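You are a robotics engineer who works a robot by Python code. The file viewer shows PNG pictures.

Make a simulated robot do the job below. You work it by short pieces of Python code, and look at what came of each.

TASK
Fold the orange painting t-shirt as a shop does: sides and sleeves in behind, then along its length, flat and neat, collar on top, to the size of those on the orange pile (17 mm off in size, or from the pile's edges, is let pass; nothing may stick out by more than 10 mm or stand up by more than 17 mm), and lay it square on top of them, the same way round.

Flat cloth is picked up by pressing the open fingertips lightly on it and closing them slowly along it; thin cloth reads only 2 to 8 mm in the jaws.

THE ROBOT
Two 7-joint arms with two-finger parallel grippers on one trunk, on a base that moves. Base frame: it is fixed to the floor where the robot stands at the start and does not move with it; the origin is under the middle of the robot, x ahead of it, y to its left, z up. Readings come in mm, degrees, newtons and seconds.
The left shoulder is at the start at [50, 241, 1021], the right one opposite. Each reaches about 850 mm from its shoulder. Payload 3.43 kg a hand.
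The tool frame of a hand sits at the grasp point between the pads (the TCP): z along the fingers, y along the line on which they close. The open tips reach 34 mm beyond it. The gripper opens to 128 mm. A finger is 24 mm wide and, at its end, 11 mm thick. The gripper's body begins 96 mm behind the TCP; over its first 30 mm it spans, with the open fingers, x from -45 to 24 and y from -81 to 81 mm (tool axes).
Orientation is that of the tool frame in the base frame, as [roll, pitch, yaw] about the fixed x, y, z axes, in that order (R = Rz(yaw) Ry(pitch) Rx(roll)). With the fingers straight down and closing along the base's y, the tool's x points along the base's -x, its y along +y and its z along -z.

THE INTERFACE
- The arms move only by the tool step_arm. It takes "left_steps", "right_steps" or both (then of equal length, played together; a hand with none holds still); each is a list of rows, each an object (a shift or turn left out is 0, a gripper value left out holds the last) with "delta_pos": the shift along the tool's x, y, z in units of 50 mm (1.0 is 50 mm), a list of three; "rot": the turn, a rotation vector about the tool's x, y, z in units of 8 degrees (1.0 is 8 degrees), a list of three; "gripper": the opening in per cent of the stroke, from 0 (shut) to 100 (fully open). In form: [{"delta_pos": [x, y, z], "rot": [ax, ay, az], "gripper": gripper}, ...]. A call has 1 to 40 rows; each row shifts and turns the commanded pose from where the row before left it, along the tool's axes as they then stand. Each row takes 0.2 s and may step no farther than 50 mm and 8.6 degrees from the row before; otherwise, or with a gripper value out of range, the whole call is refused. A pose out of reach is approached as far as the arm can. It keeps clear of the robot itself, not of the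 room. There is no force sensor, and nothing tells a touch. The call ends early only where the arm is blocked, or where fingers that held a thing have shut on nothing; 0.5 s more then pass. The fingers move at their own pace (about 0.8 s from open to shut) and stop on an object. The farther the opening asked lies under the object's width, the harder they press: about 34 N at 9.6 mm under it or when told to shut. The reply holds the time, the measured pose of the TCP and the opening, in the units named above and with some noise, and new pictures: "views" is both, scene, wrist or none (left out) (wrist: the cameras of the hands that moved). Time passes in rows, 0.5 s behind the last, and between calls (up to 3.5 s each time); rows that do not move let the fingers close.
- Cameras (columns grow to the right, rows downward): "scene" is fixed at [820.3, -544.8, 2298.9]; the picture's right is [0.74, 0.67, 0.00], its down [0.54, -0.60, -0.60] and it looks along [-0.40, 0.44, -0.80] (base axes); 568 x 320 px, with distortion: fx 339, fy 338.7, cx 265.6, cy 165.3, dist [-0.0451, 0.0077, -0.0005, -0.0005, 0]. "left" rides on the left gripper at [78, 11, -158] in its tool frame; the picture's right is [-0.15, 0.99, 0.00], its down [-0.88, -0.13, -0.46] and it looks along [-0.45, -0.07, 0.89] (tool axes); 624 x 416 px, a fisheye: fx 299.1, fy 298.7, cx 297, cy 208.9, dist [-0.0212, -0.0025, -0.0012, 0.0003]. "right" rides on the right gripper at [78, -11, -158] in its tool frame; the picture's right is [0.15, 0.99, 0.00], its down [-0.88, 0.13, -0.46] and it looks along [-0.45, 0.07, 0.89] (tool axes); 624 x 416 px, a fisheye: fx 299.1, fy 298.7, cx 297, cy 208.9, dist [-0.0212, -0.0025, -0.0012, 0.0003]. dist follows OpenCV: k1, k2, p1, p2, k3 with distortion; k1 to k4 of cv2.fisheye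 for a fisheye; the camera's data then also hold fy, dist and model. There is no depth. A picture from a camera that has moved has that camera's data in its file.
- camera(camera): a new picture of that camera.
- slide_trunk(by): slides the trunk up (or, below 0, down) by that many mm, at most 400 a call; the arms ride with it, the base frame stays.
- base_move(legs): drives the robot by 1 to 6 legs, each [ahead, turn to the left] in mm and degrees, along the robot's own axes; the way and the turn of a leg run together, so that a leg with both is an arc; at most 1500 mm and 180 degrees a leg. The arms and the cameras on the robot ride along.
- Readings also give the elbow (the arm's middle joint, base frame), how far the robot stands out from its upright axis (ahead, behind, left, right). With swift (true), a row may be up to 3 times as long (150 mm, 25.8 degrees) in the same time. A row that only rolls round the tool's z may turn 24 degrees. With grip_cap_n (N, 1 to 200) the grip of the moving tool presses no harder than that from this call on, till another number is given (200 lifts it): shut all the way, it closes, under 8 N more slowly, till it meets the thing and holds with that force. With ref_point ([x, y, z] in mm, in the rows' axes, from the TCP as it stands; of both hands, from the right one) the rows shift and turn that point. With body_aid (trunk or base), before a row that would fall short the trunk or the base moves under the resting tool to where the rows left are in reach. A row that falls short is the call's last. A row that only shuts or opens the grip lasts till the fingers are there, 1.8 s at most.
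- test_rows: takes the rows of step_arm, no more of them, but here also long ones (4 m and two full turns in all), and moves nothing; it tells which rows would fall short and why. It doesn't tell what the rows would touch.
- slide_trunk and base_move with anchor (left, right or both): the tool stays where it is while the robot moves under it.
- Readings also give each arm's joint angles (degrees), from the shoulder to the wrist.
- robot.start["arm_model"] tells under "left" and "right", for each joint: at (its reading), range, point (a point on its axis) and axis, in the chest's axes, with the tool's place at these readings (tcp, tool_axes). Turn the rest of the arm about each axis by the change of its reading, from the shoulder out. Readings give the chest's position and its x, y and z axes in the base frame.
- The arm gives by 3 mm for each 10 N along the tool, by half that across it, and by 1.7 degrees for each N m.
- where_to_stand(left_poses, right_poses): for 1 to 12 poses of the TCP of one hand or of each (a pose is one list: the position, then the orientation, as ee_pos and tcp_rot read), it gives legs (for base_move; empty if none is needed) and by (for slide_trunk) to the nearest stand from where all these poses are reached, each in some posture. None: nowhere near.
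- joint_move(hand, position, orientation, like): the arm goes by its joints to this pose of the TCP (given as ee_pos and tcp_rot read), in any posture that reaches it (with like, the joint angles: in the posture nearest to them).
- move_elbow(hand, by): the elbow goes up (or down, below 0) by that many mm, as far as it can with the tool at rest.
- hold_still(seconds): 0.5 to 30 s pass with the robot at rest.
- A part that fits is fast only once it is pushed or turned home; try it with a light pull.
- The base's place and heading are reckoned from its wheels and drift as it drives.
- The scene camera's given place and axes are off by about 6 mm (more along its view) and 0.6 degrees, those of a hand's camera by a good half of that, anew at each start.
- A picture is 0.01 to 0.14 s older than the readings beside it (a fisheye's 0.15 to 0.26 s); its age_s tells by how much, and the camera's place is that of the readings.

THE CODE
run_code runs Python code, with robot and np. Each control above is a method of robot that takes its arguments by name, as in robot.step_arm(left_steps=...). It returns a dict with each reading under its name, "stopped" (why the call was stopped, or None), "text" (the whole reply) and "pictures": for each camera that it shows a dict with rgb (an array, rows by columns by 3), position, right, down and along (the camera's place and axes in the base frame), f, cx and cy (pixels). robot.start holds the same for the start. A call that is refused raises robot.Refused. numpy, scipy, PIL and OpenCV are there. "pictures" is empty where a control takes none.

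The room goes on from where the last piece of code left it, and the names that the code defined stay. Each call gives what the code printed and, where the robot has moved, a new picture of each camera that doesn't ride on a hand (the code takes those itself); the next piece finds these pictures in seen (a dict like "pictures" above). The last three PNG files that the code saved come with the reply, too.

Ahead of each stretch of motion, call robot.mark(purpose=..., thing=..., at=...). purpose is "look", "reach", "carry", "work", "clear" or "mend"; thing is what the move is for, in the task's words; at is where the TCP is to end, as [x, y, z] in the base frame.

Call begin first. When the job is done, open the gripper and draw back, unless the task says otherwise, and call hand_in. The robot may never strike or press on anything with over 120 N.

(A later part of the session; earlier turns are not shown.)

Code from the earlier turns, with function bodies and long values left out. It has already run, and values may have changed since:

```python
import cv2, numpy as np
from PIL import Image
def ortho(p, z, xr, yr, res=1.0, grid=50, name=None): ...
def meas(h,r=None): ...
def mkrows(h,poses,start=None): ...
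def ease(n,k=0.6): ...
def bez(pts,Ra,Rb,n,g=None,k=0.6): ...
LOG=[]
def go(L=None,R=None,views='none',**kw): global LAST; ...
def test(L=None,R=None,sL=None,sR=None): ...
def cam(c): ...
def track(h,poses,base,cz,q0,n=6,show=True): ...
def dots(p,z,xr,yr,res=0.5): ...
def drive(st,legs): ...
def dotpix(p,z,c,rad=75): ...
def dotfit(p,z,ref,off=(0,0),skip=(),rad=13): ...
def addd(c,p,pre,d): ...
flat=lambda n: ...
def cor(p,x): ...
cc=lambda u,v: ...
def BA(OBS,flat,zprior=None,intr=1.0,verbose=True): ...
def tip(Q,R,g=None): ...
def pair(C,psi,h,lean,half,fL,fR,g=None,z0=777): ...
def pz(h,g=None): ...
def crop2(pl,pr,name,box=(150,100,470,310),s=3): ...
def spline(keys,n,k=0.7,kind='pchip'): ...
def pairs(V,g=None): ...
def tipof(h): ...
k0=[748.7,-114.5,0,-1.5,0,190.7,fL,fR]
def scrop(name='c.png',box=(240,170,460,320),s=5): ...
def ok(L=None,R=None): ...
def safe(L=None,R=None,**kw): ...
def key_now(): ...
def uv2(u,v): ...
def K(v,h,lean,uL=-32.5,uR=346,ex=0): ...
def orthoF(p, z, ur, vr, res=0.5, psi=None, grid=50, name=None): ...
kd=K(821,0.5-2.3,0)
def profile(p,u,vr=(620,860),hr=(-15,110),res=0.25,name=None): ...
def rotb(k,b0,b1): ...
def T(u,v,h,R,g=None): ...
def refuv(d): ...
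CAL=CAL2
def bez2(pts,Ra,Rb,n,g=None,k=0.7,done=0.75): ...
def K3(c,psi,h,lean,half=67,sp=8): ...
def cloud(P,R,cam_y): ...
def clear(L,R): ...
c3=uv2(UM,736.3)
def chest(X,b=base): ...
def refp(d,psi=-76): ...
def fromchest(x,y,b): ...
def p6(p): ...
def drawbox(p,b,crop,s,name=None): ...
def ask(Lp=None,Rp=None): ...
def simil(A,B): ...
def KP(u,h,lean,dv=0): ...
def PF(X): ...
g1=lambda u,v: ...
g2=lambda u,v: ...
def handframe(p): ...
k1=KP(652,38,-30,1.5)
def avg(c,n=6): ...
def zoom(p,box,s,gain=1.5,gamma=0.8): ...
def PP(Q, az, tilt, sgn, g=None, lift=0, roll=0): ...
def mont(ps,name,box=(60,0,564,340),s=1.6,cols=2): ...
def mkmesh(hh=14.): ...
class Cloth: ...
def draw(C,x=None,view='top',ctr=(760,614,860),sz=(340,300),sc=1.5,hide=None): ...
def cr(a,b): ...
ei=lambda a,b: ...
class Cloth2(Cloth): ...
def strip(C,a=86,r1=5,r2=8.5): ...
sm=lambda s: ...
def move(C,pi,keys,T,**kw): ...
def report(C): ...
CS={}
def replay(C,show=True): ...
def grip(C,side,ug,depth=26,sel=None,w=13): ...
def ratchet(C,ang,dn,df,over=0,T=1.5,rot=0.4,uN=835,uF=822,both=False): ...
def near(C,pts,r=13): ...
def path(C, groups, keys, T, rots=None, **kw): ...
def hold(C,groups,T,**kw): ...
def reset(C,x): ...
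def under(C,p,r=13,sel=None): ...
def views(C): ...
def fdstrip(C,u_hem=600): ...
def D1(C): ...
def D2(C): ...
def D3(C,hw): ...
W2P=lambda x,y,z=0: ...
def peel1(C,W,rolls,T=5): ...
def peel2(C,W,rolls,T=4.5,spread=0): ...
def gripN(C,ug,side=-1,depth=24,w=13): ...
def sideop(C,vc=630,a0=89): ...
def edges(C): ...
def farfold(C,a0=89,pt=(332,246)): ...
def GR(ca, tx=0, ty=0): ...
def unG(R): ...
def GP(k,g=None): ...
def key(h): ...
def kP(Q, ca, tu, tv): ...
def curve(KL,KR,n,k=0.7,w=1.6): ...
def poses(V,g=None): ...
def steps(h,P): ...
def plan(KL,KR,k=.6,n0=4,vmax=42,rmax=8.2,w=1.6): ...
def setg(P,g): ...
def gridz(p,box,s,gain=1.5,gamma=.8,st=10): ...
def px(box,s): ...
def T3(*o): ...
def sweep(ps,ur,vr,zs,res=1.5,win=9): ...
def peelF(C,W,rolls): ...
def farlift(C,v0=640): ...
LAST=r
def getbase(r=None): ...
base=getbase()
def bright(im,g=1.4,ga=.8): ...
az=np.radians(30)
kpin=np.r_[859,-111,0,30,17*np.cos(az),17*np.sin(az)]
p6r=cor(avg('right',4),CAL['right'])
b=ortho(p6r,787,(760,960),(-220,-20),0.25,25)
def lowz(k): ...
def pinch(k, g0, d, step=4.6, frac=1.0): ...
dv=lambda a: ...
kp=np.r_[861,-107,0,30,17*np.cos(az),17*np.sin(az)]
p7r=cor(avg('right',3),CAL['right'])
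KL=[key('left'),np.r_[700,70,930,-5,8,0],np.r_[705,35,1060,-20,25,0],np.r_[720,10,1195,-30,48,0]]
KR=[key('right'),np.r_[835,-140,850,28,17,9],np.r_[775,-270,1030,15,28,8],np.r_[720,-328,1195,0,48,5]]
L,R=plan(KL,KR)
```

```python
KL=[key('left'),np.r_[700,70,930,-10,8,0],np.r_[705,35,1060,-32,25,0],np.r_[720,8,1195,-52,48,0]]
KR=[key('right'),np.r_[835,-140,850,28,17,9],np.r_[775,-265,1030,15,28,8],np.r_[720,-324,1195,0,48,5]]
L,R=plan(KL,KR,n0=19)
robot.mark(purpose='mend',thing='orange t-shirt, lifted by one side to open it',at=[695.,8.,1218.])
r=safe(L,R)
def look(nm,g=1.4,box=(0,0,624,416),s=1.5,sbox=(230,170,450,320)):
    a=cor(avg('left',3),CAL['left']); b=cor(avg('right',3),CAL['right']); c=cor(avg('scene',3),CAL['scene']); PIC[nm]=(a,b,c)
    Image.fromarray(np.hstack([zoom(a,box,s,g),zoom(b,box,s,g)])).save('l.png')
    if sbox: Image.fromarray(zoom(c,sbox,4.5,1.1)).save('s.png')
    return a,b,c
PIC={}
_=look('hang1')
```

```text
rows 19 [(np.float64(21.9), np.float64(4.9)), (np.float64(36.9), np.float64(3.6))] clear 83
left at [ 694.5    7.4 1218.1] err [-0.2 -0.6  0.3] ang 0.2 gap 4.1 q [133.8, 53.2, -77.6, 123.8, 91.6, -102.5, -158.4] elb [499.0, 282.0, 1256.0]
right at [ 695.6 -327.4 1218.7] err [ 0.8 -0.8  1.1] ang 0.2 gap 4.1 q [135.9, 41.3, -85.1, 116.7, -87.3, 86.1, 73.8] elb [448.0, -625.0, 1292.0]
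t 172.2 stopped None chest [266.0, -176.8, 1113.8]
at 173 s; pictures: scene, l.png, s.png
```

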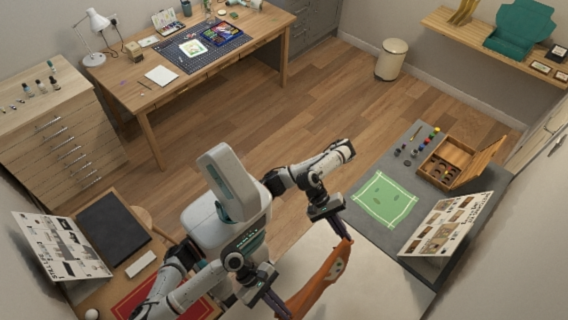

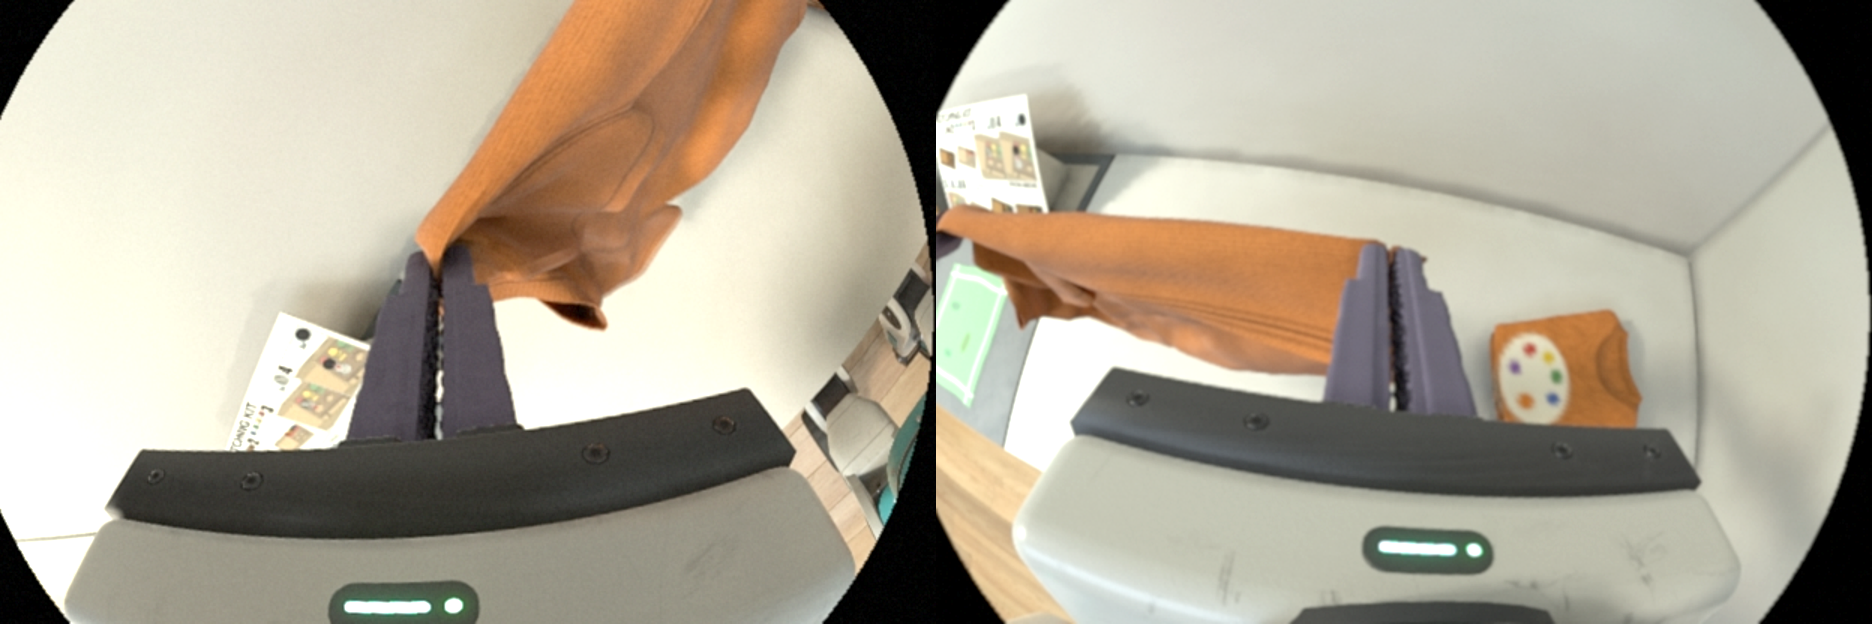

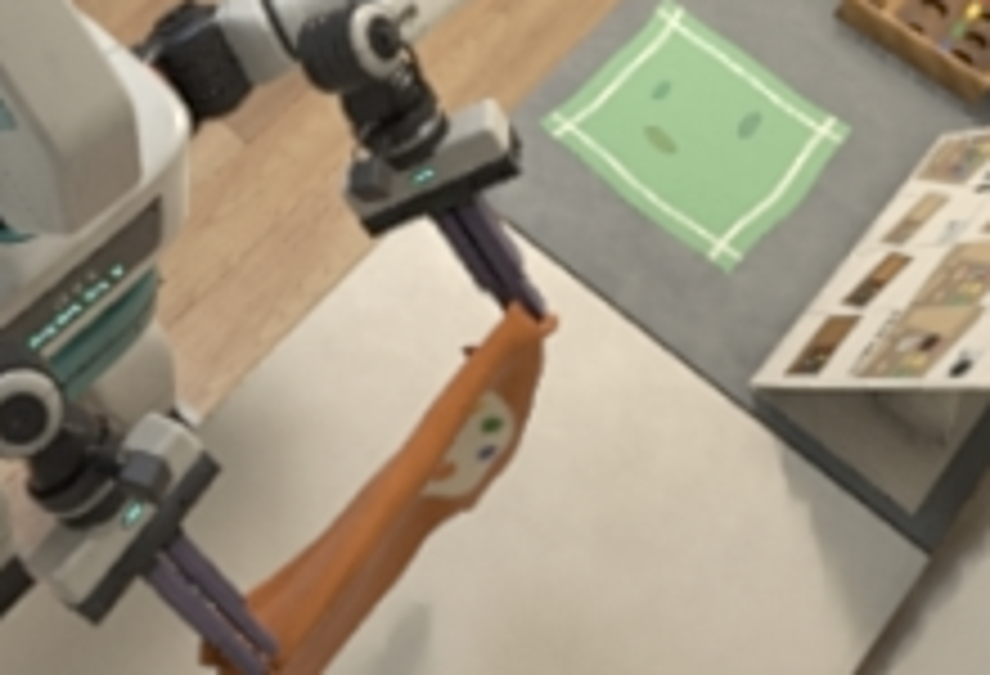

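```python
a,b,c=PIC['hang1']
Image.fromarray(zoom(a,(260,0,580,240),4.5,1.3,.9)).save('l.png'); Image.fromarray(zoom(b,(0,110,340,290),4.5,1.4,.9)).save('r.png')
print(a['position'],b['position'])
```

```text
[ 605.   -61.3 1348. ] [ 630.6 -330.2 1384.7]
at 173 s; pictures: l.png, r.png
```

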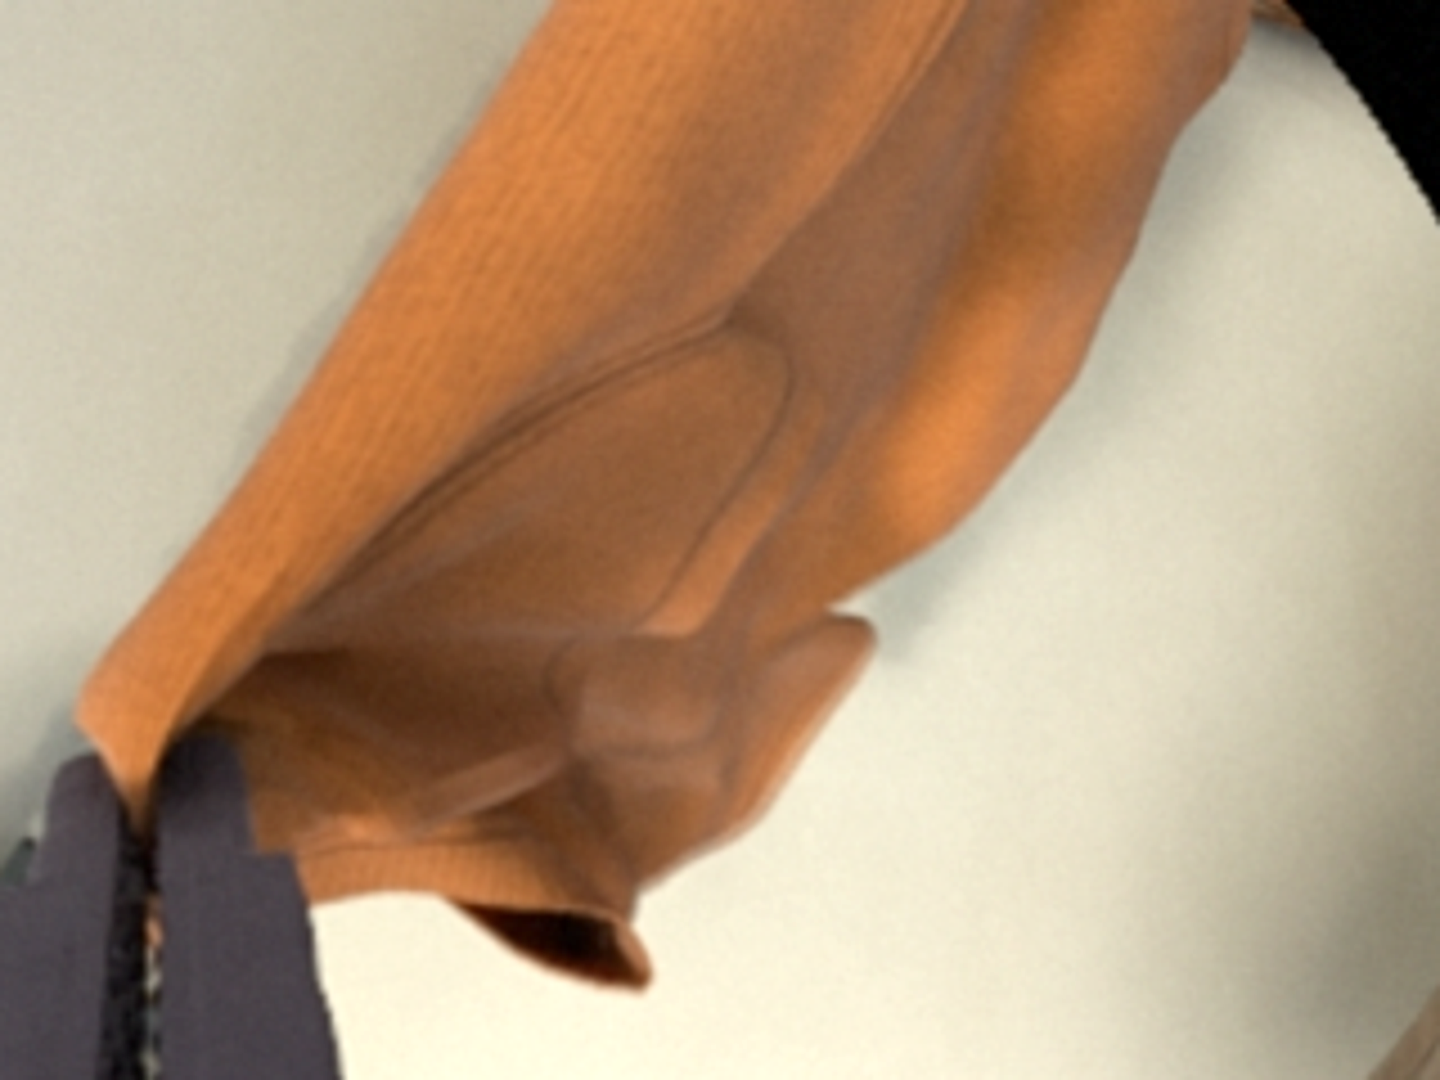

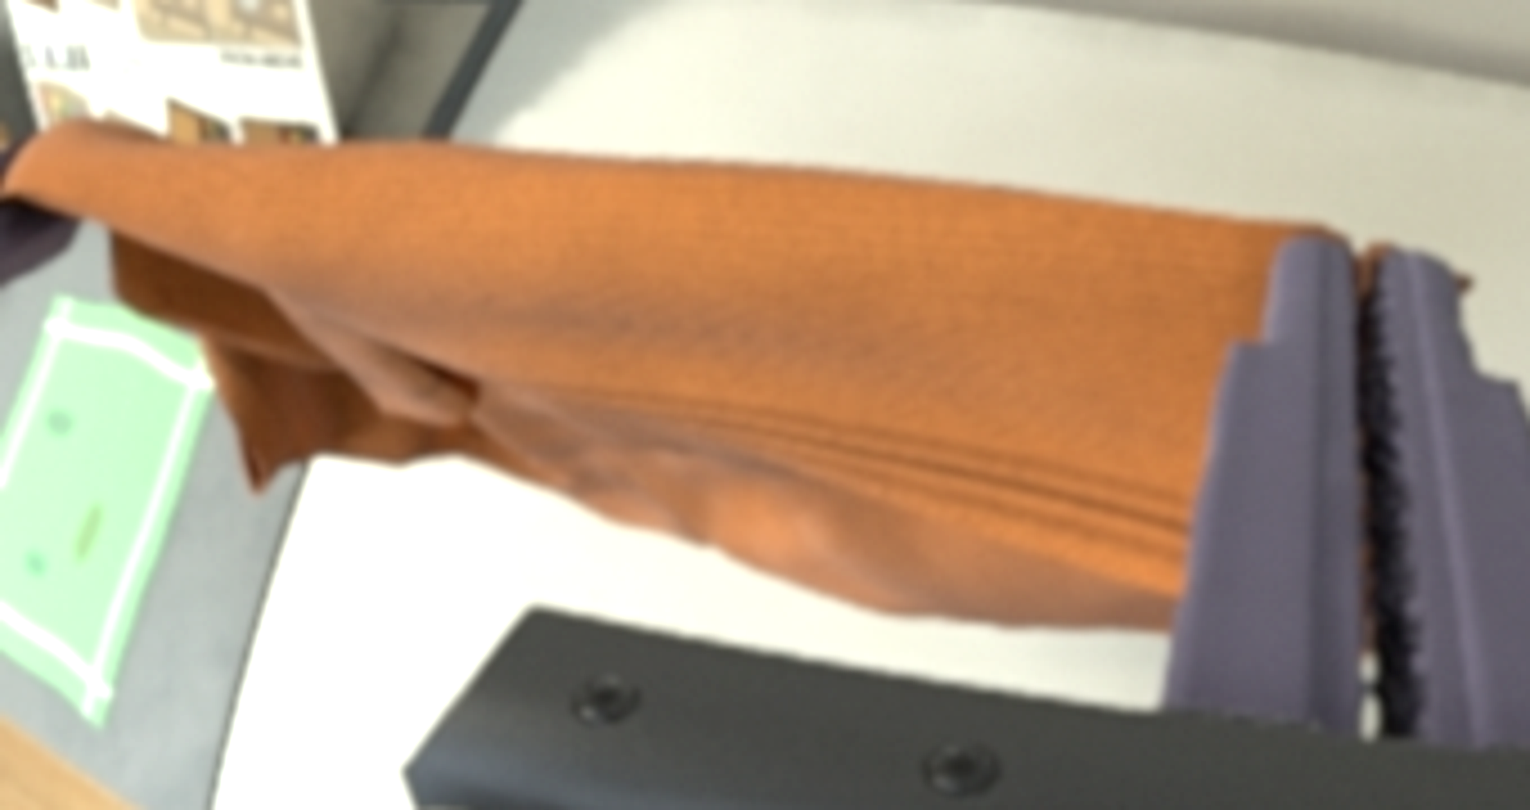

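```python
def hangfar(C):
    U=C.U; x=np.zeros((C.N,3)); x[:,0]=-U[:,0]; r=5; a=111+(408-U[:,0])/368*20; s0=a-np.pi*r/2; s_=U[:,1]
    ph=np.clip((s_-s0)/r,0,np.pi); x[:,2]=np.minimum(s_-s0,0)+r*np.sin(ph)-np.maximum(s_-s0-np.pi*r,0); x[:,1]=r*np.cos(ph)
    C.box=None; C.zt=0; reset(C,x+[408,0,410]); g=near(C,[(410,111),(36,131)],14); C.g=g
    path(C,g,[[(0,0,412)],[(362,0,412)]],.5,air=8); hold(C,g,.7,air=8); C.s_h=C.state()
def lay6(C,W,T=5):
    C.load(C.s_h); g=C.g; path(C,g,[[(0,v,z) for v,z in W],[(362,v,z) for v,z in W]],T); hold(C,g,.2)
    im=draw(C,ctr=(190,200,20),sz=(500,460),sc=.8); C.run(.7,air=5); C.x[:,2]+=780; p=edges(C); C.x[:,2]-=780; C.s_u6=C.state()
    print(' far sleeve tip',(C.x[near(C,[(338,261)],3)[0],1]-np.polyval(p,70)).round())
    return np.hstack([im,draw(C,ctr=(190,200,20),sz=(500,460),sc=.8)])
out=[]
for key_ in ((13,.6),(11,.8),(15,.9)):
    C=CS[key_]; C.mug=.4; hangfar(C); print('low',C.x[:,2].min())
    out.append(np.hstack([lay6(C,[(20,385),(105,300),(180,225),(180,185),(200,160),(270,90),(335,22)]),lay6(C,[(20,385),(105,300),(190,215),(175,190),(185,170),(260,95),(335,22)])]))
Image.fromarray(np.vstack(out)).save('s.png')
```

```text
low 32.054777150463664
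centre [277. 251.] [(-167, 97), (-166, 92), (-166, 84), (-261, 82), (-152, 75)] zmax 18.0
 far sleeve tip [-93.]
centre [276. 250.] [(-167, 97), (-166, 93), (-166, 84), (-261, 82), (-152, 76)] zmax 18.0
 far sleeve tip [-92.]
low 32.004439299175026
centre [278. 249.] [(-167, 98), (-166, 87), (-167, 84), (-261, 79), (-151, 76)] zmax 16.0
 far sleeve tip [-96.]
centre [278. 249.] [(-167, 87), (-167, 74), (-167, 54), (-261, 55), (-152, 53)] zmax 31.0
 far sleeve tip [-93.]
low 32.43922804520466
centre [279. 254.] [(-167, 97), (-166, 88), (-167, 84), (-261, 78), (-152, 75)] zmax 19.0
 far sleeve tip [-96.]
centre [278. 254.] [(-167, 97), (-166, 89), (-167, 84), (-261, 79), (-152, 75)] zmax 19.0
 far sleeve tip [-95.]
at 173 s; pictures: s.png
```

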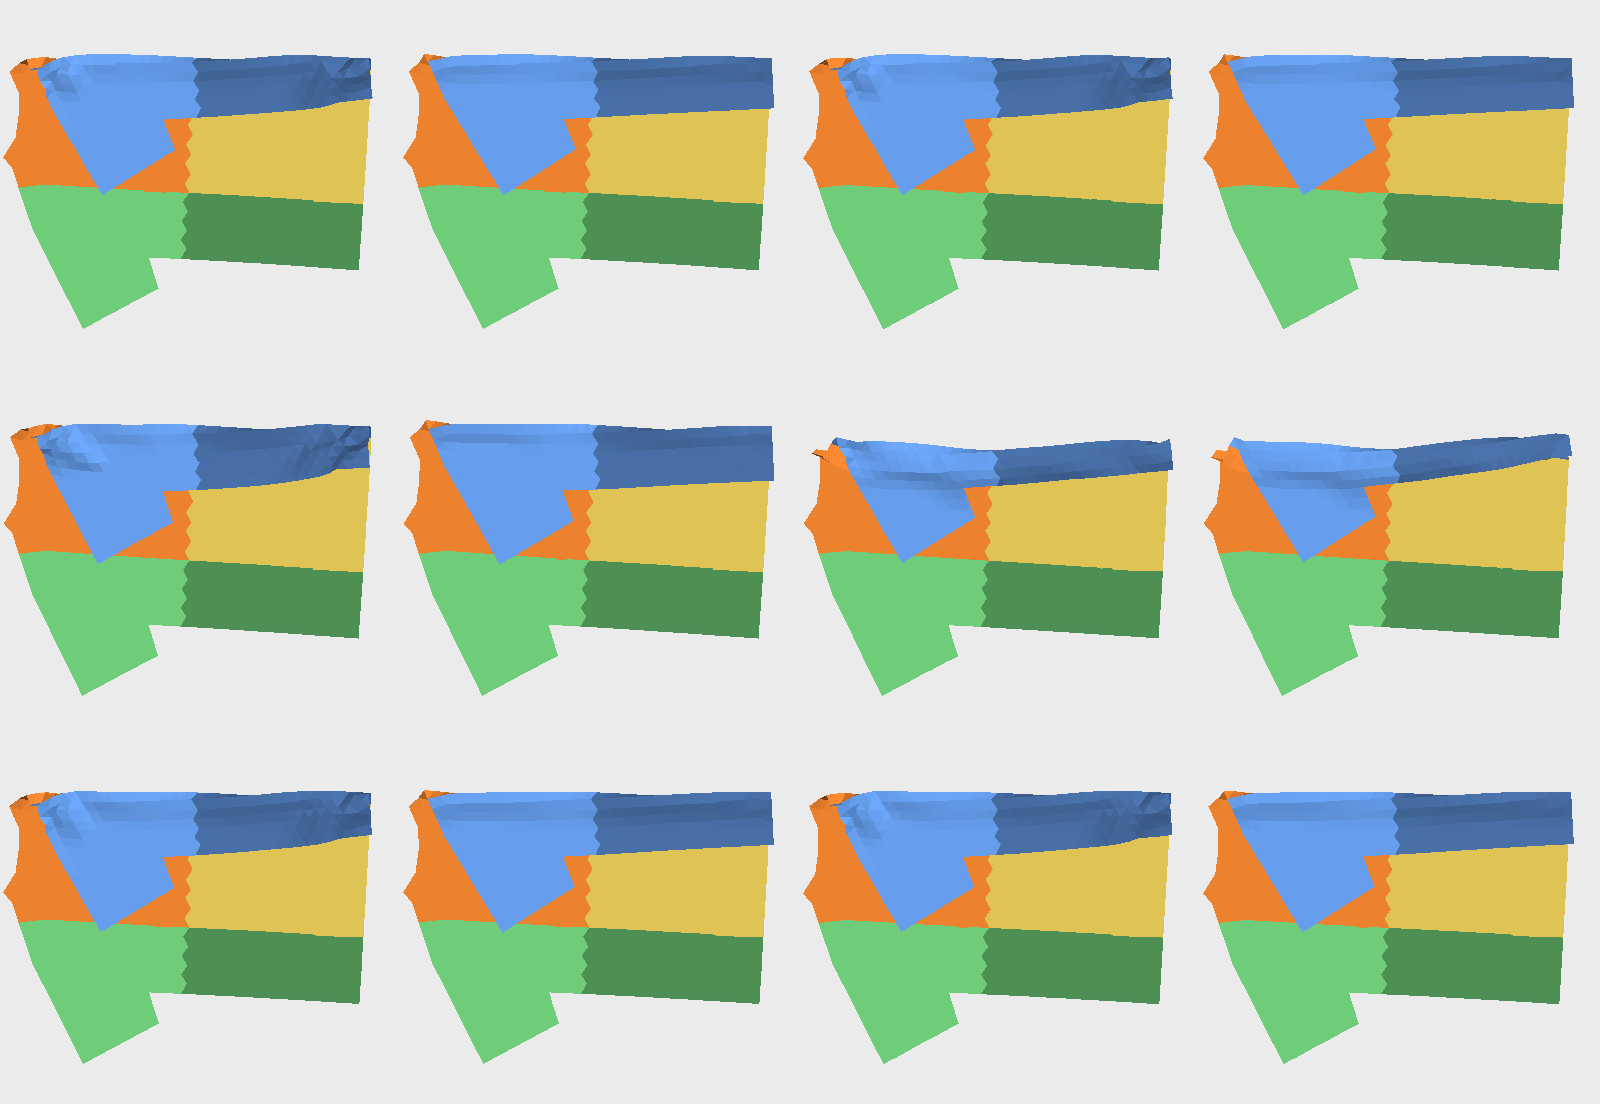

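```python
ZT_=781
def kk(x,h,lean,dh=0,dx=0,yl=8,yr=-326,cl=-52,cr_=0): return np.r_[x,yl,ZT_+h,cl,lean,0],np.r_[x+dx,yr,ZT_+h+dh,cr_,lean,3]
ks=[kk(700,398,45,6),kk(692,378,43,12),kk(722,345,42,15),kk(790,278,40,15),kk(858,210,38,15)]
L,R=plan([key('left')]+[k_[0] for k_ in ks],[key('right')]+[k_[1] for k_ in ks],n0=18,k=.5)
robot.mark(purpose='mend',thing='orange t-shirt, laid face down with its far side folded in',at=[990.,8.,828.])
r=safe(L,R)
a,b,c=look('lay1')
```

```text
rows 18 [(np.float64(20.4), np.float64(1.4)), (np.float64(20.6), np.float64(1.5))] clear 167
left at [ 837.7    7.5 1017.8] err [ 0.6 -0.5  0. ] ang 0.3 gap 4.1 q [108.7, 51.8, -95.6, 113.0, 69.0, -78.7, -163.3] elb [553.0, 273.0, 1178.0]
right at [ 838.  -327.6 1032.9] err [0.9 0.1 0.2] ang 0.4 gap 4.1 q [113.9, 32.8, -101.3, 101.1, -103.6, 68.3, 67.9] elb [530.0, -594.0, 1220.0]
t 177.4 stopped None chest [265.9, -176.8, 1113.7]
at 178 s; pictures: scene, l.png, s.png
```

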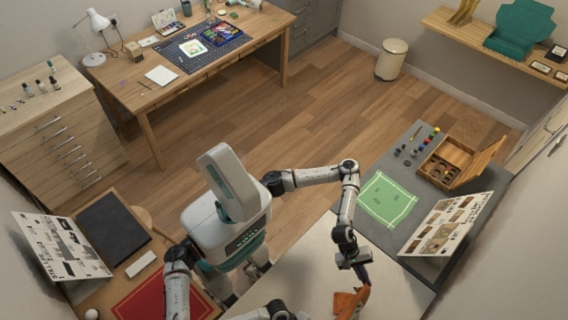

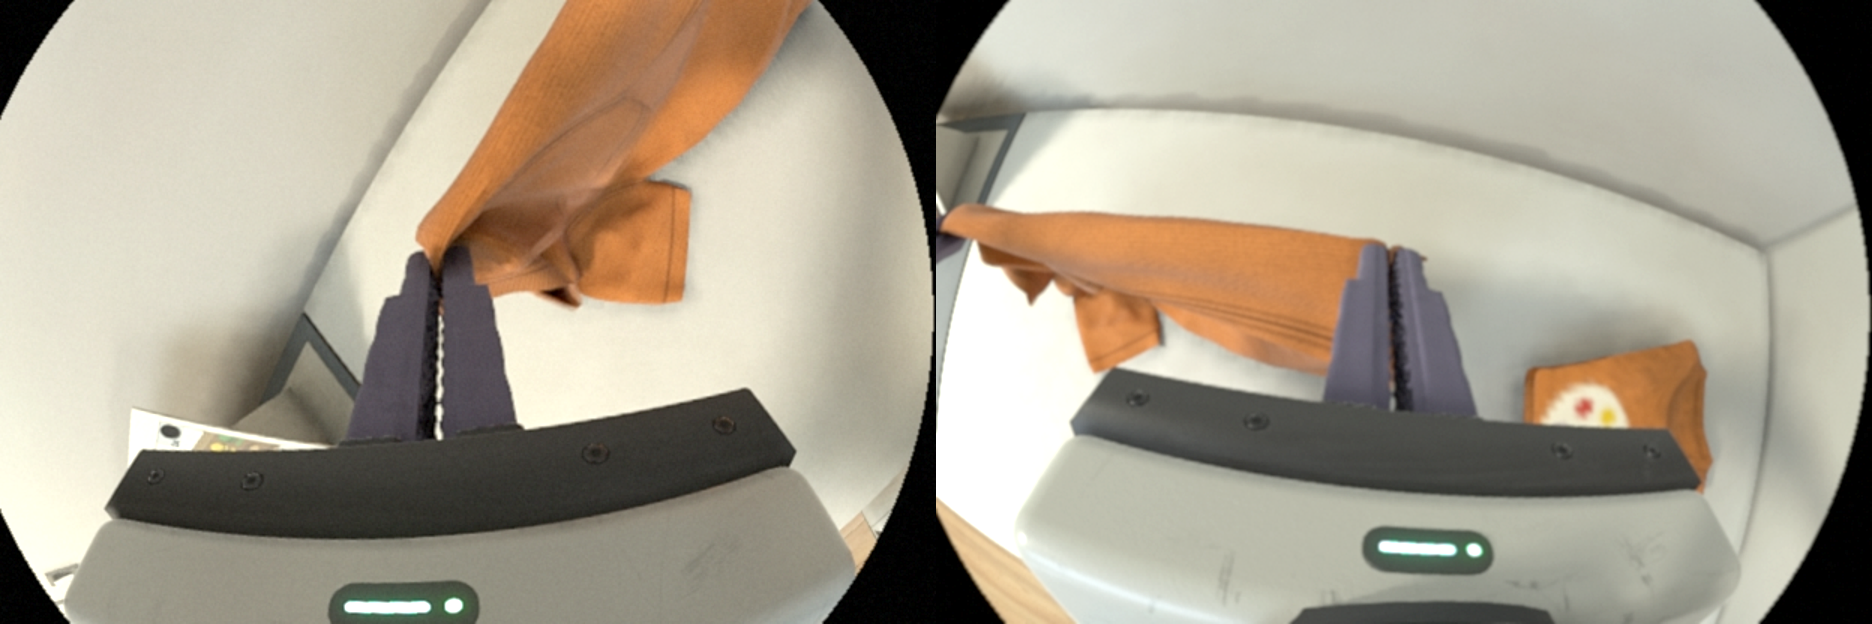

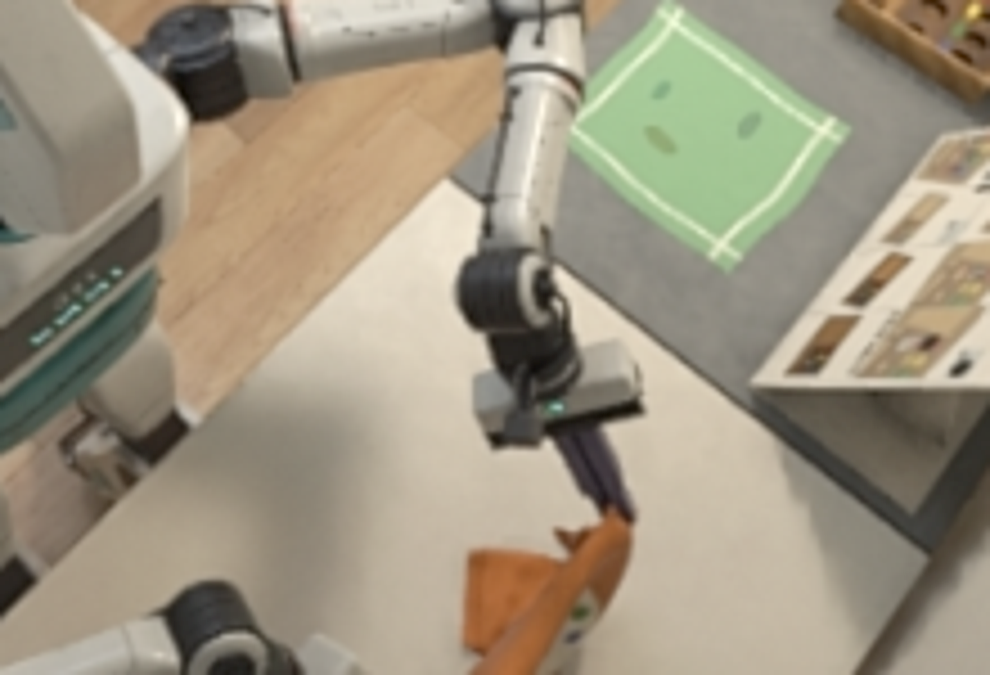

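```python
a=cor(avg('left',8),CAL['left']); b=cor(avg('right',8),CAL['right']); PIC['lay1']=(a,b,c)
Image.fromarray(bright(np.hstack([ortho(p_,783,(660,960),(-400,60),0.55,25) for p_ in (a,b)]))).save('o.png')
Image.fromarray(gridz(a,(270,20,500,215),6,1.4,.9)).save('l.png'); Image.fromarray(gridz(b,(0,125,280,260),6,1.4,.9)).save('r.png')
```

```text
at 179 s; pictures: o.png, l.png, r.png
```

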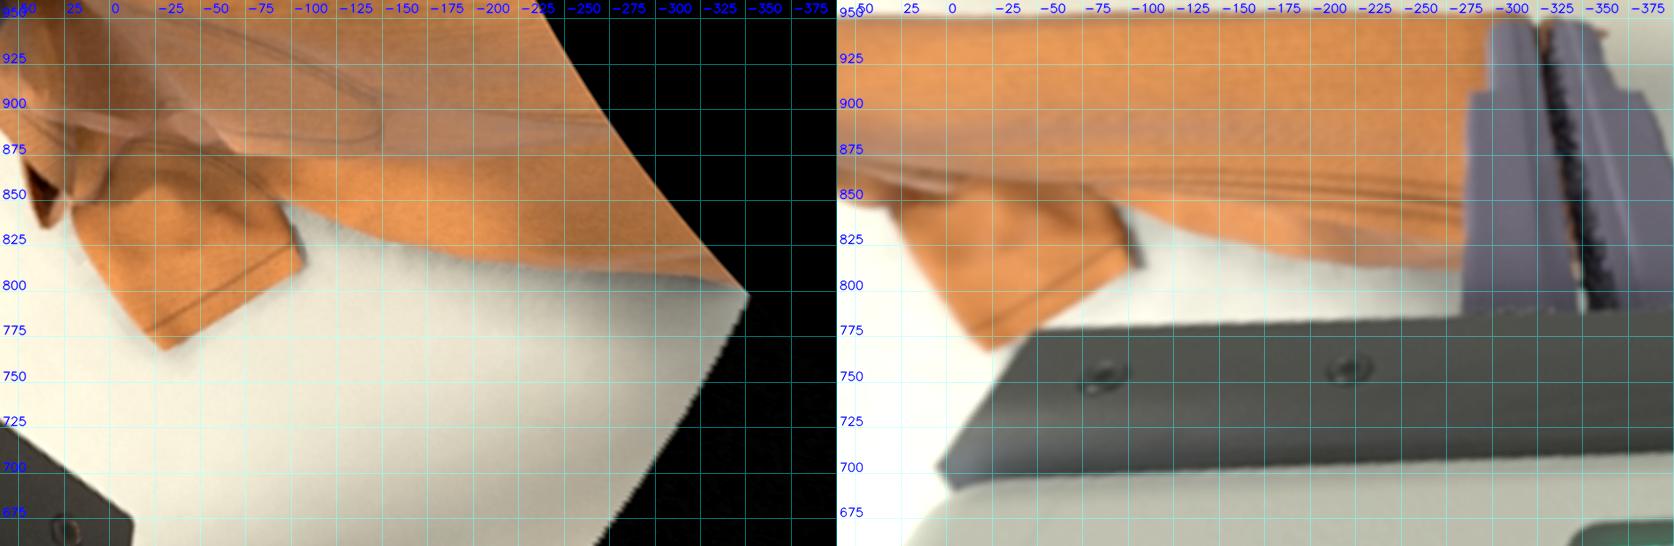

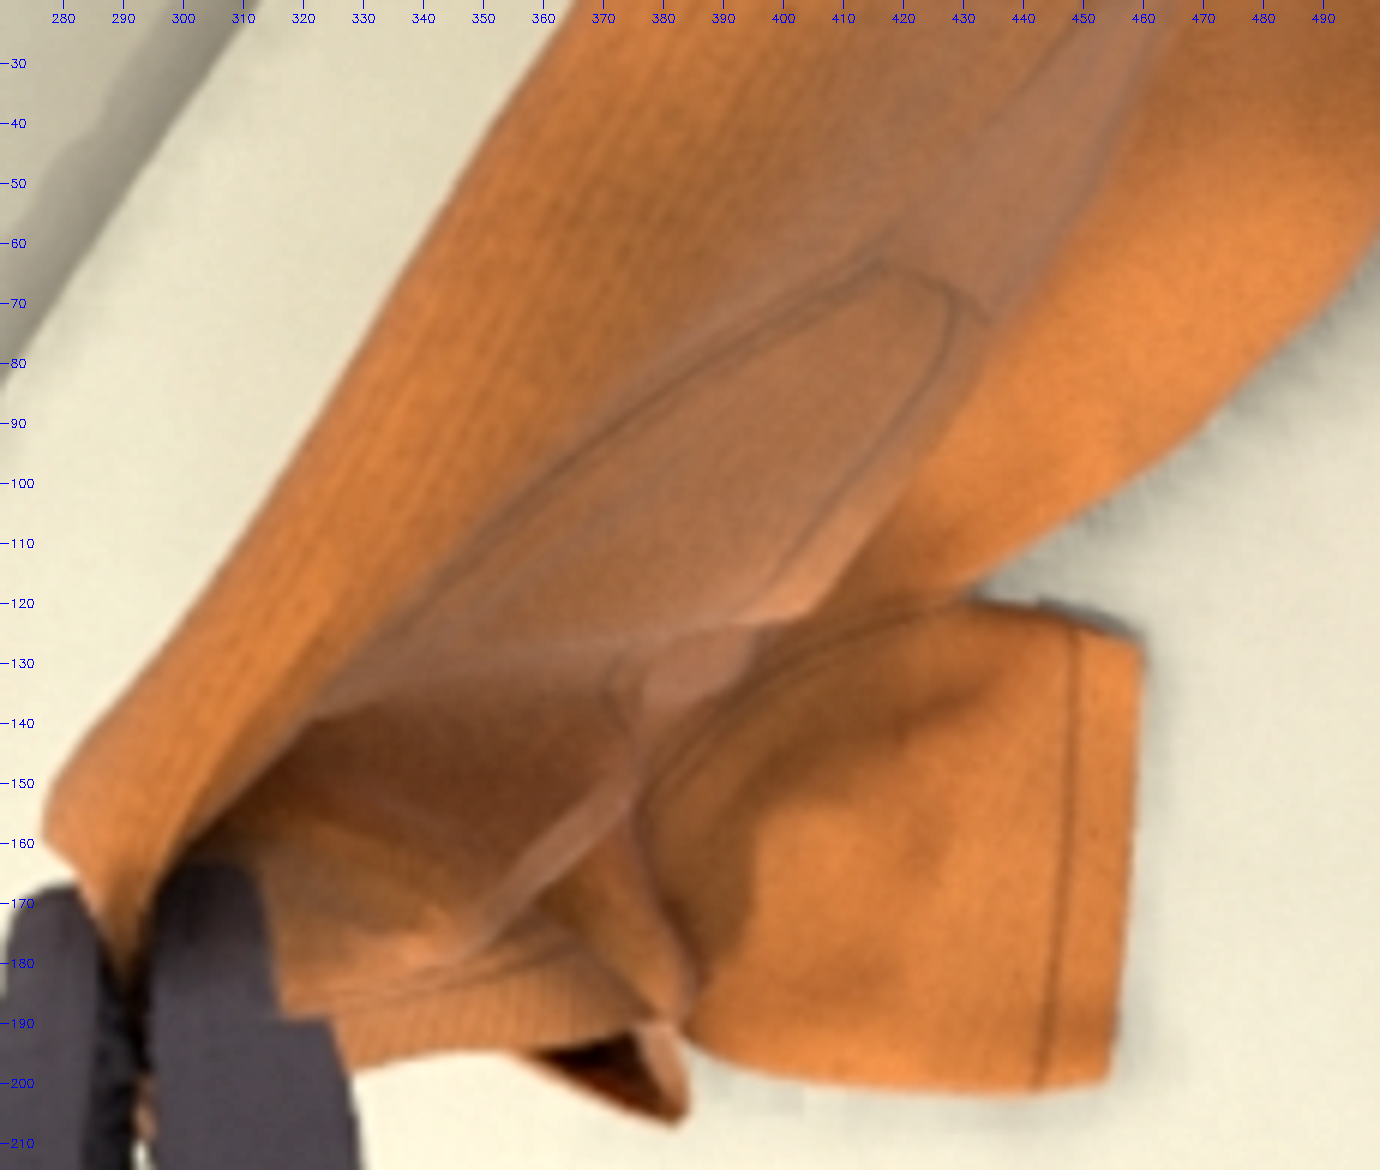

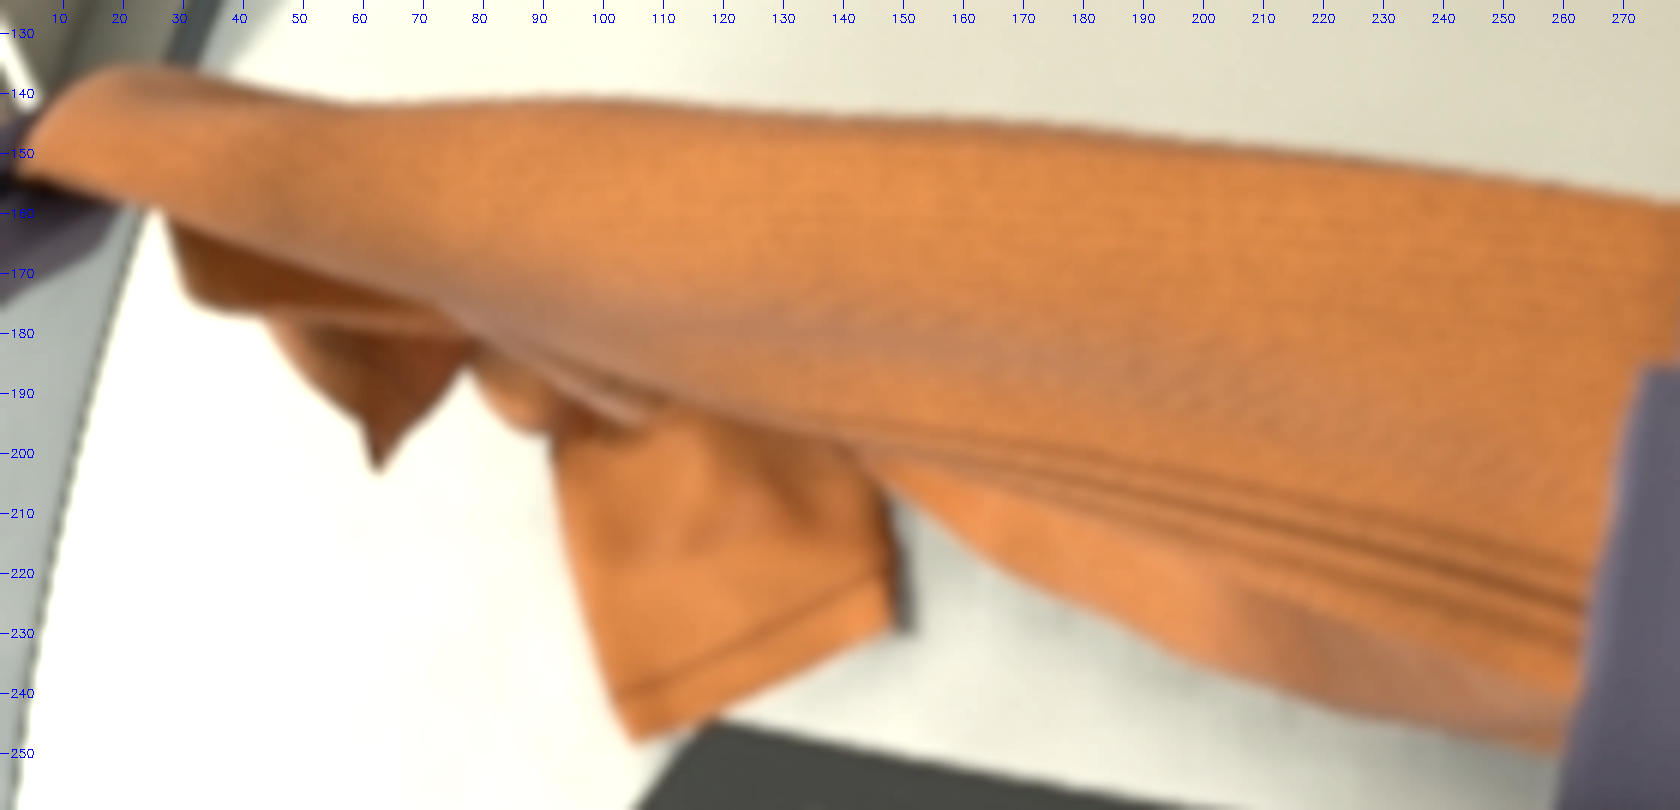

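```python
def hangnear(C,pl_=(334,-243),pr_=(12,-150)):
    U=C.U; x=np.zeros((C.N,3)); x[:,0]=338-U[:,0]; x[:,2]=-U[:,1]+290; x[:,1]=3*np.sin(U[:,0]/40)*(U[:,1]+261)/500*C.sg
    C.box=None; C.zt=0; reset(C,x); g=near(C,[pl_,pr_],13); C.g=g; c=[C.x[i].mean(0) for i in g]; C.sv=[-C.U[i,1].mean() for i in g]
    path(C,g,[[c[0]+[1,0,0]],[c[1]-[1,0,0]]],.3,air=8); hold(C,g,1.2,air=6); C.s_h=C.state()
def lay2(C,drag=60,a0=89):
    C.load(C.s_h); g=C.g; keys=[]
    for i,s_ in zip(g,C.sv):
        u=C.x[i,0].mean(); r=s_-a0; vc=-261-drag-10
        K=[(-10,s_+265),(-10-(261+drag)*.5,s_+135),(vc,s_+5),(vc-a0-20,r-5),(vc-a0+.2*r,r*.88),(vc-a0+.65*r,r*.6),(vc-a0+r-4,20)]
        keys.append([(u,v,z) for v,z in K])
    path(C,g,keys,6.5,rots=[(a,0,0) for a in (0,10,15,10,-10,-35,-50)]); hold(C,g,.2); C.run(.7,air=5); C.x[:,2]+=780; edges(C); C.x[:,2]-=780
    return draw(C,ctr=(120,-250,20),sz=(500,460),sc=.7)
out=[]
for key_,sg in (((13,.6),1),((11,.8),-1),((15,.9),-1)):
    C=CS[key_]; C.mug=.4; C.sg=sg; row=[]
    for pl_ in ((334,-243),(378,-178)):
        hangnear(C,pl_); row+=[draw(C,view='near',ctr=(120,0,290),sz=(500,613),sc=.526),lay2(C)]
    out.append(np.hstack([r_[:322] for r_ in row]))
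Image.fromarray(np.vstack(out)).save('s.png')
```

```text
centre [-285. -314.] [(-110, 167), (-109, 167), (-108, 167), (-109, 261), (-111, 152)] zmax 15.0
centre [-296. -309.] [(-104, 167), (-107, 167), (-108, 167), (-109, 261), (-107, 152)] zmax 23.0
centre [-284. -316.] [(-110, 167), (-109, 167), (-109, 167), (-109, 261), (-110, 152)] zmax 13.0
centre [-297. -308.] [(-103, 167), (-108, 167), (-109, 167), (-109, 261), (-108, 152)] zmax 22.0
centre [-285. -316.] [(-109, 167), (-109, 167), (-109, 167), (-109, 261), (-114, 152)] zmax 17.0
centre [-297. -308.] [(-100, 167), (-104, 167), (-106, 167), (-107, 261), (-106, 152)] zmax 24.0
at 179 s; pictures: s.png
```

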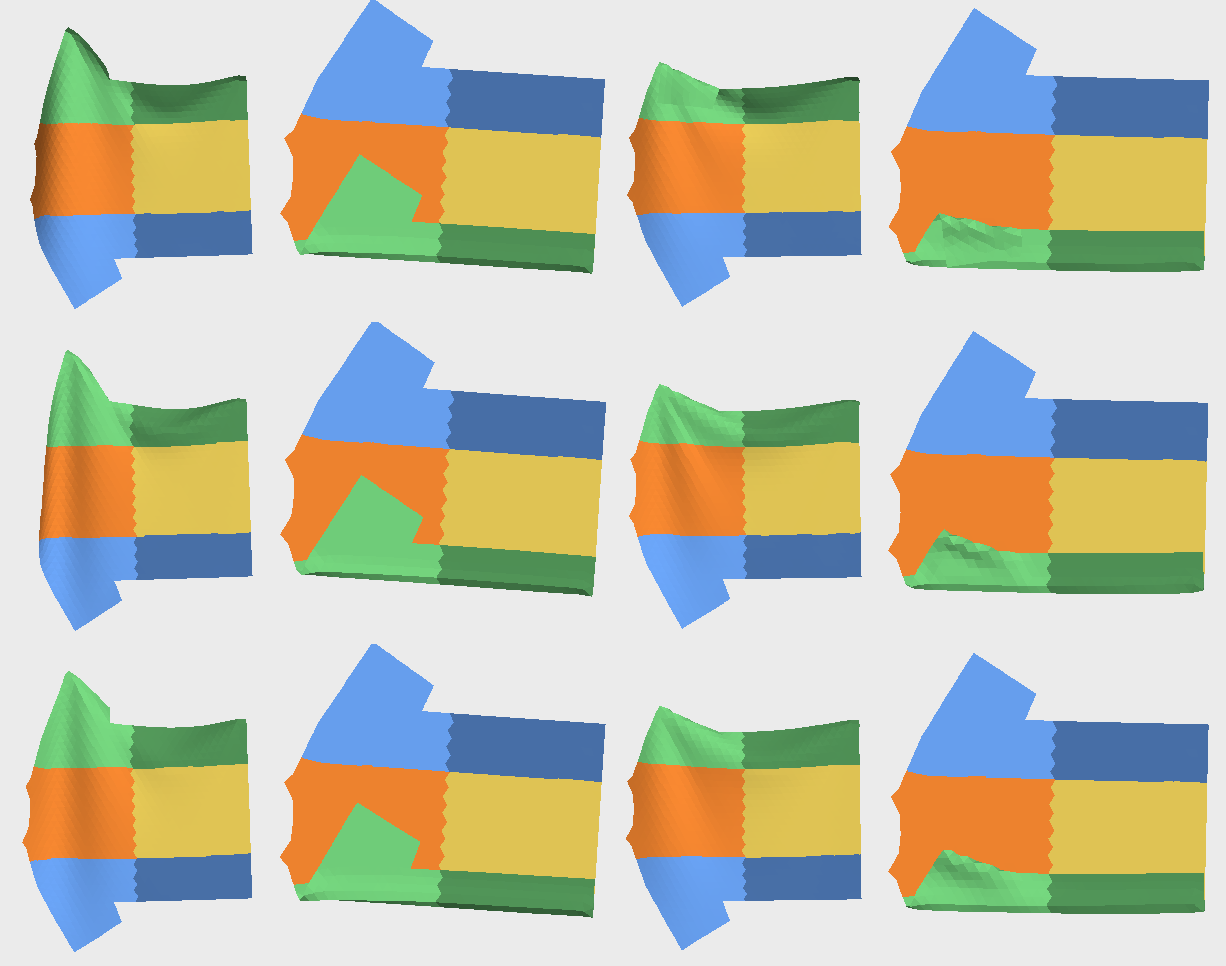

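```python
ks=[kk(930,135,38,10,-5),kk(1005,58,38,0,-5)]
L1,R1=plan([key('left')]+[k_[0] for k_ in ks],[key('right')]+[k_[1] for k_ in ks],n0=9,k=.5)
kl,kr=ks[-1]
L2=[GP(kl+[2*i,0,1.5*i,0,0,0],g) for i,g in ((1,25),(2,40),(3,40))]; R2=[GP(kr+[2*i,0,1.5*i,0,0,0],g) for i,g in ((1,25),(2,40),(3,40))]
kl=kl+[6,0,4.5,0,0,0]; kr=kr+[6,0,4.5,0,0,0]
L3,R3=plan([kl,np.r_[975,5,900,-52,34,0],np.r_[880,-10,925,-54,18,0],np.r_[800,-27,880,-56,2,0]],[kr,np.r_[975,-330,900,12,33,3],np.r_[900,-338,925,48,18,1],np.r_[828,-345,880,82,0,0]],k=.6)
L=L1+L2+setg(L3,38); R=R1+R2+setg(R3,38)
robot.mark(purpose='mend',thing='near sleeve tip and hem corner of the orange t-shirt',at=[798.,-27.,815.])
r=safe(L,R)
a,b,c=look('near1',sbox=None)
Image.fromarray(bright(np.hstack([ortho(a,783,(720,1100),(-170,130),0.5,25),ortho(b,783,(720,1100),(-480,-180),0.5,25)]))).save('o.png')
```

```text
rows 9 [(np.float64(30.1), np.float64(0.0)), (np.float64(31.2), np.float64(0.0))] clear 167
rows 80 [(np.float64(210.7), np.float64(0.8)), (np.float64(218.0), np.float64(1.8))] clear 113
Traceback (most recent call last):
  File "code105", line 9, in <module>
    r=safe(L,R)
  File "code24", line 12, in safe
    if ok(L,R): return go(L=L,R=R,**kw)
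       ~~^^^^^
  File "code24", line 8, in ok
    t=robot.test_rows(**a)['text']
      ~~~~~~~~~~~~~~~^^^^^
Refused: the rows must be a list of 1 to 40 entries
at 179 s; pictures: none, as the robot has not moved
```

```python
def steps(h,P,start=None):
    rw=mkrows(h,P,start); return round(float(max(np.linalg.norm(r['delta_pos']) for r in rw)*50),1),round(float(max(np.linalg.norm(r['rot']) for r in rw)*8),1)
def plan(KL,KR,k=.6,n0=4,vmax=42,rmax=8.2,w=1.6):
    for n in range(n0,81):
        VL,VR=curve(KL,KR,n,k,w); L,R=poses(VL),poses(VR)
        st=[steps(h,P,GP(K[0])[:2]) for h,P,K in (('left',L,KL),('right',R,KR)) if P]
        if all(a<=vmax and b<=rmax for a,b in st): break
    print('rows',n,st,'clear',round(clear(L,R).min()) if L and R else None); return L,R
L3,R3=plan([kl,np.r_[975,5,900,-52,34,0],np.r_[880,-10,925,-54,18,0],np.r_[800,-27,880,-56,2,0]],[kr,np.r_[975,-330,900,12,33,3],np.r_[900,-338,925,48,18,1],np.r_[828,-345,880,82,0,0]],k=.6)
L=L1+L2+setg(L3,38); R=R1+R2+setg(R3,38); print(len(L),steps('left',L),steps('right',R))
r=safe(L,R)
a,b,c=look('near1',sbox=None)
Image.fromarray(bright(np.hstack([ortho(a,783,(720,1100),(-170,130),0.5,25),ortho(b,783,(720,1100),(-480,-180),0.5,25)]))).save('o.png')
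```

```text
rows 18 [(18.1, 3.4), (15.7, 8.0)] clear 113
30 (30.1, 3.4) (31.2, 8.0)
left hand would fall short: row 17, 18, 19, 20, 21, 22, 23, 24, 25, 26, 27, 28, 29, 30 (row 17: joint 7 at its end (1 is at the shoulder); short by 4.0 mm and 1.0 degrees; another posture of the arm reaches the last pose; with body_aid the robot looks for a place from which the rows are in reach)
NOT RUN
at 179 s; pictures: scene, l.png, o.png
```

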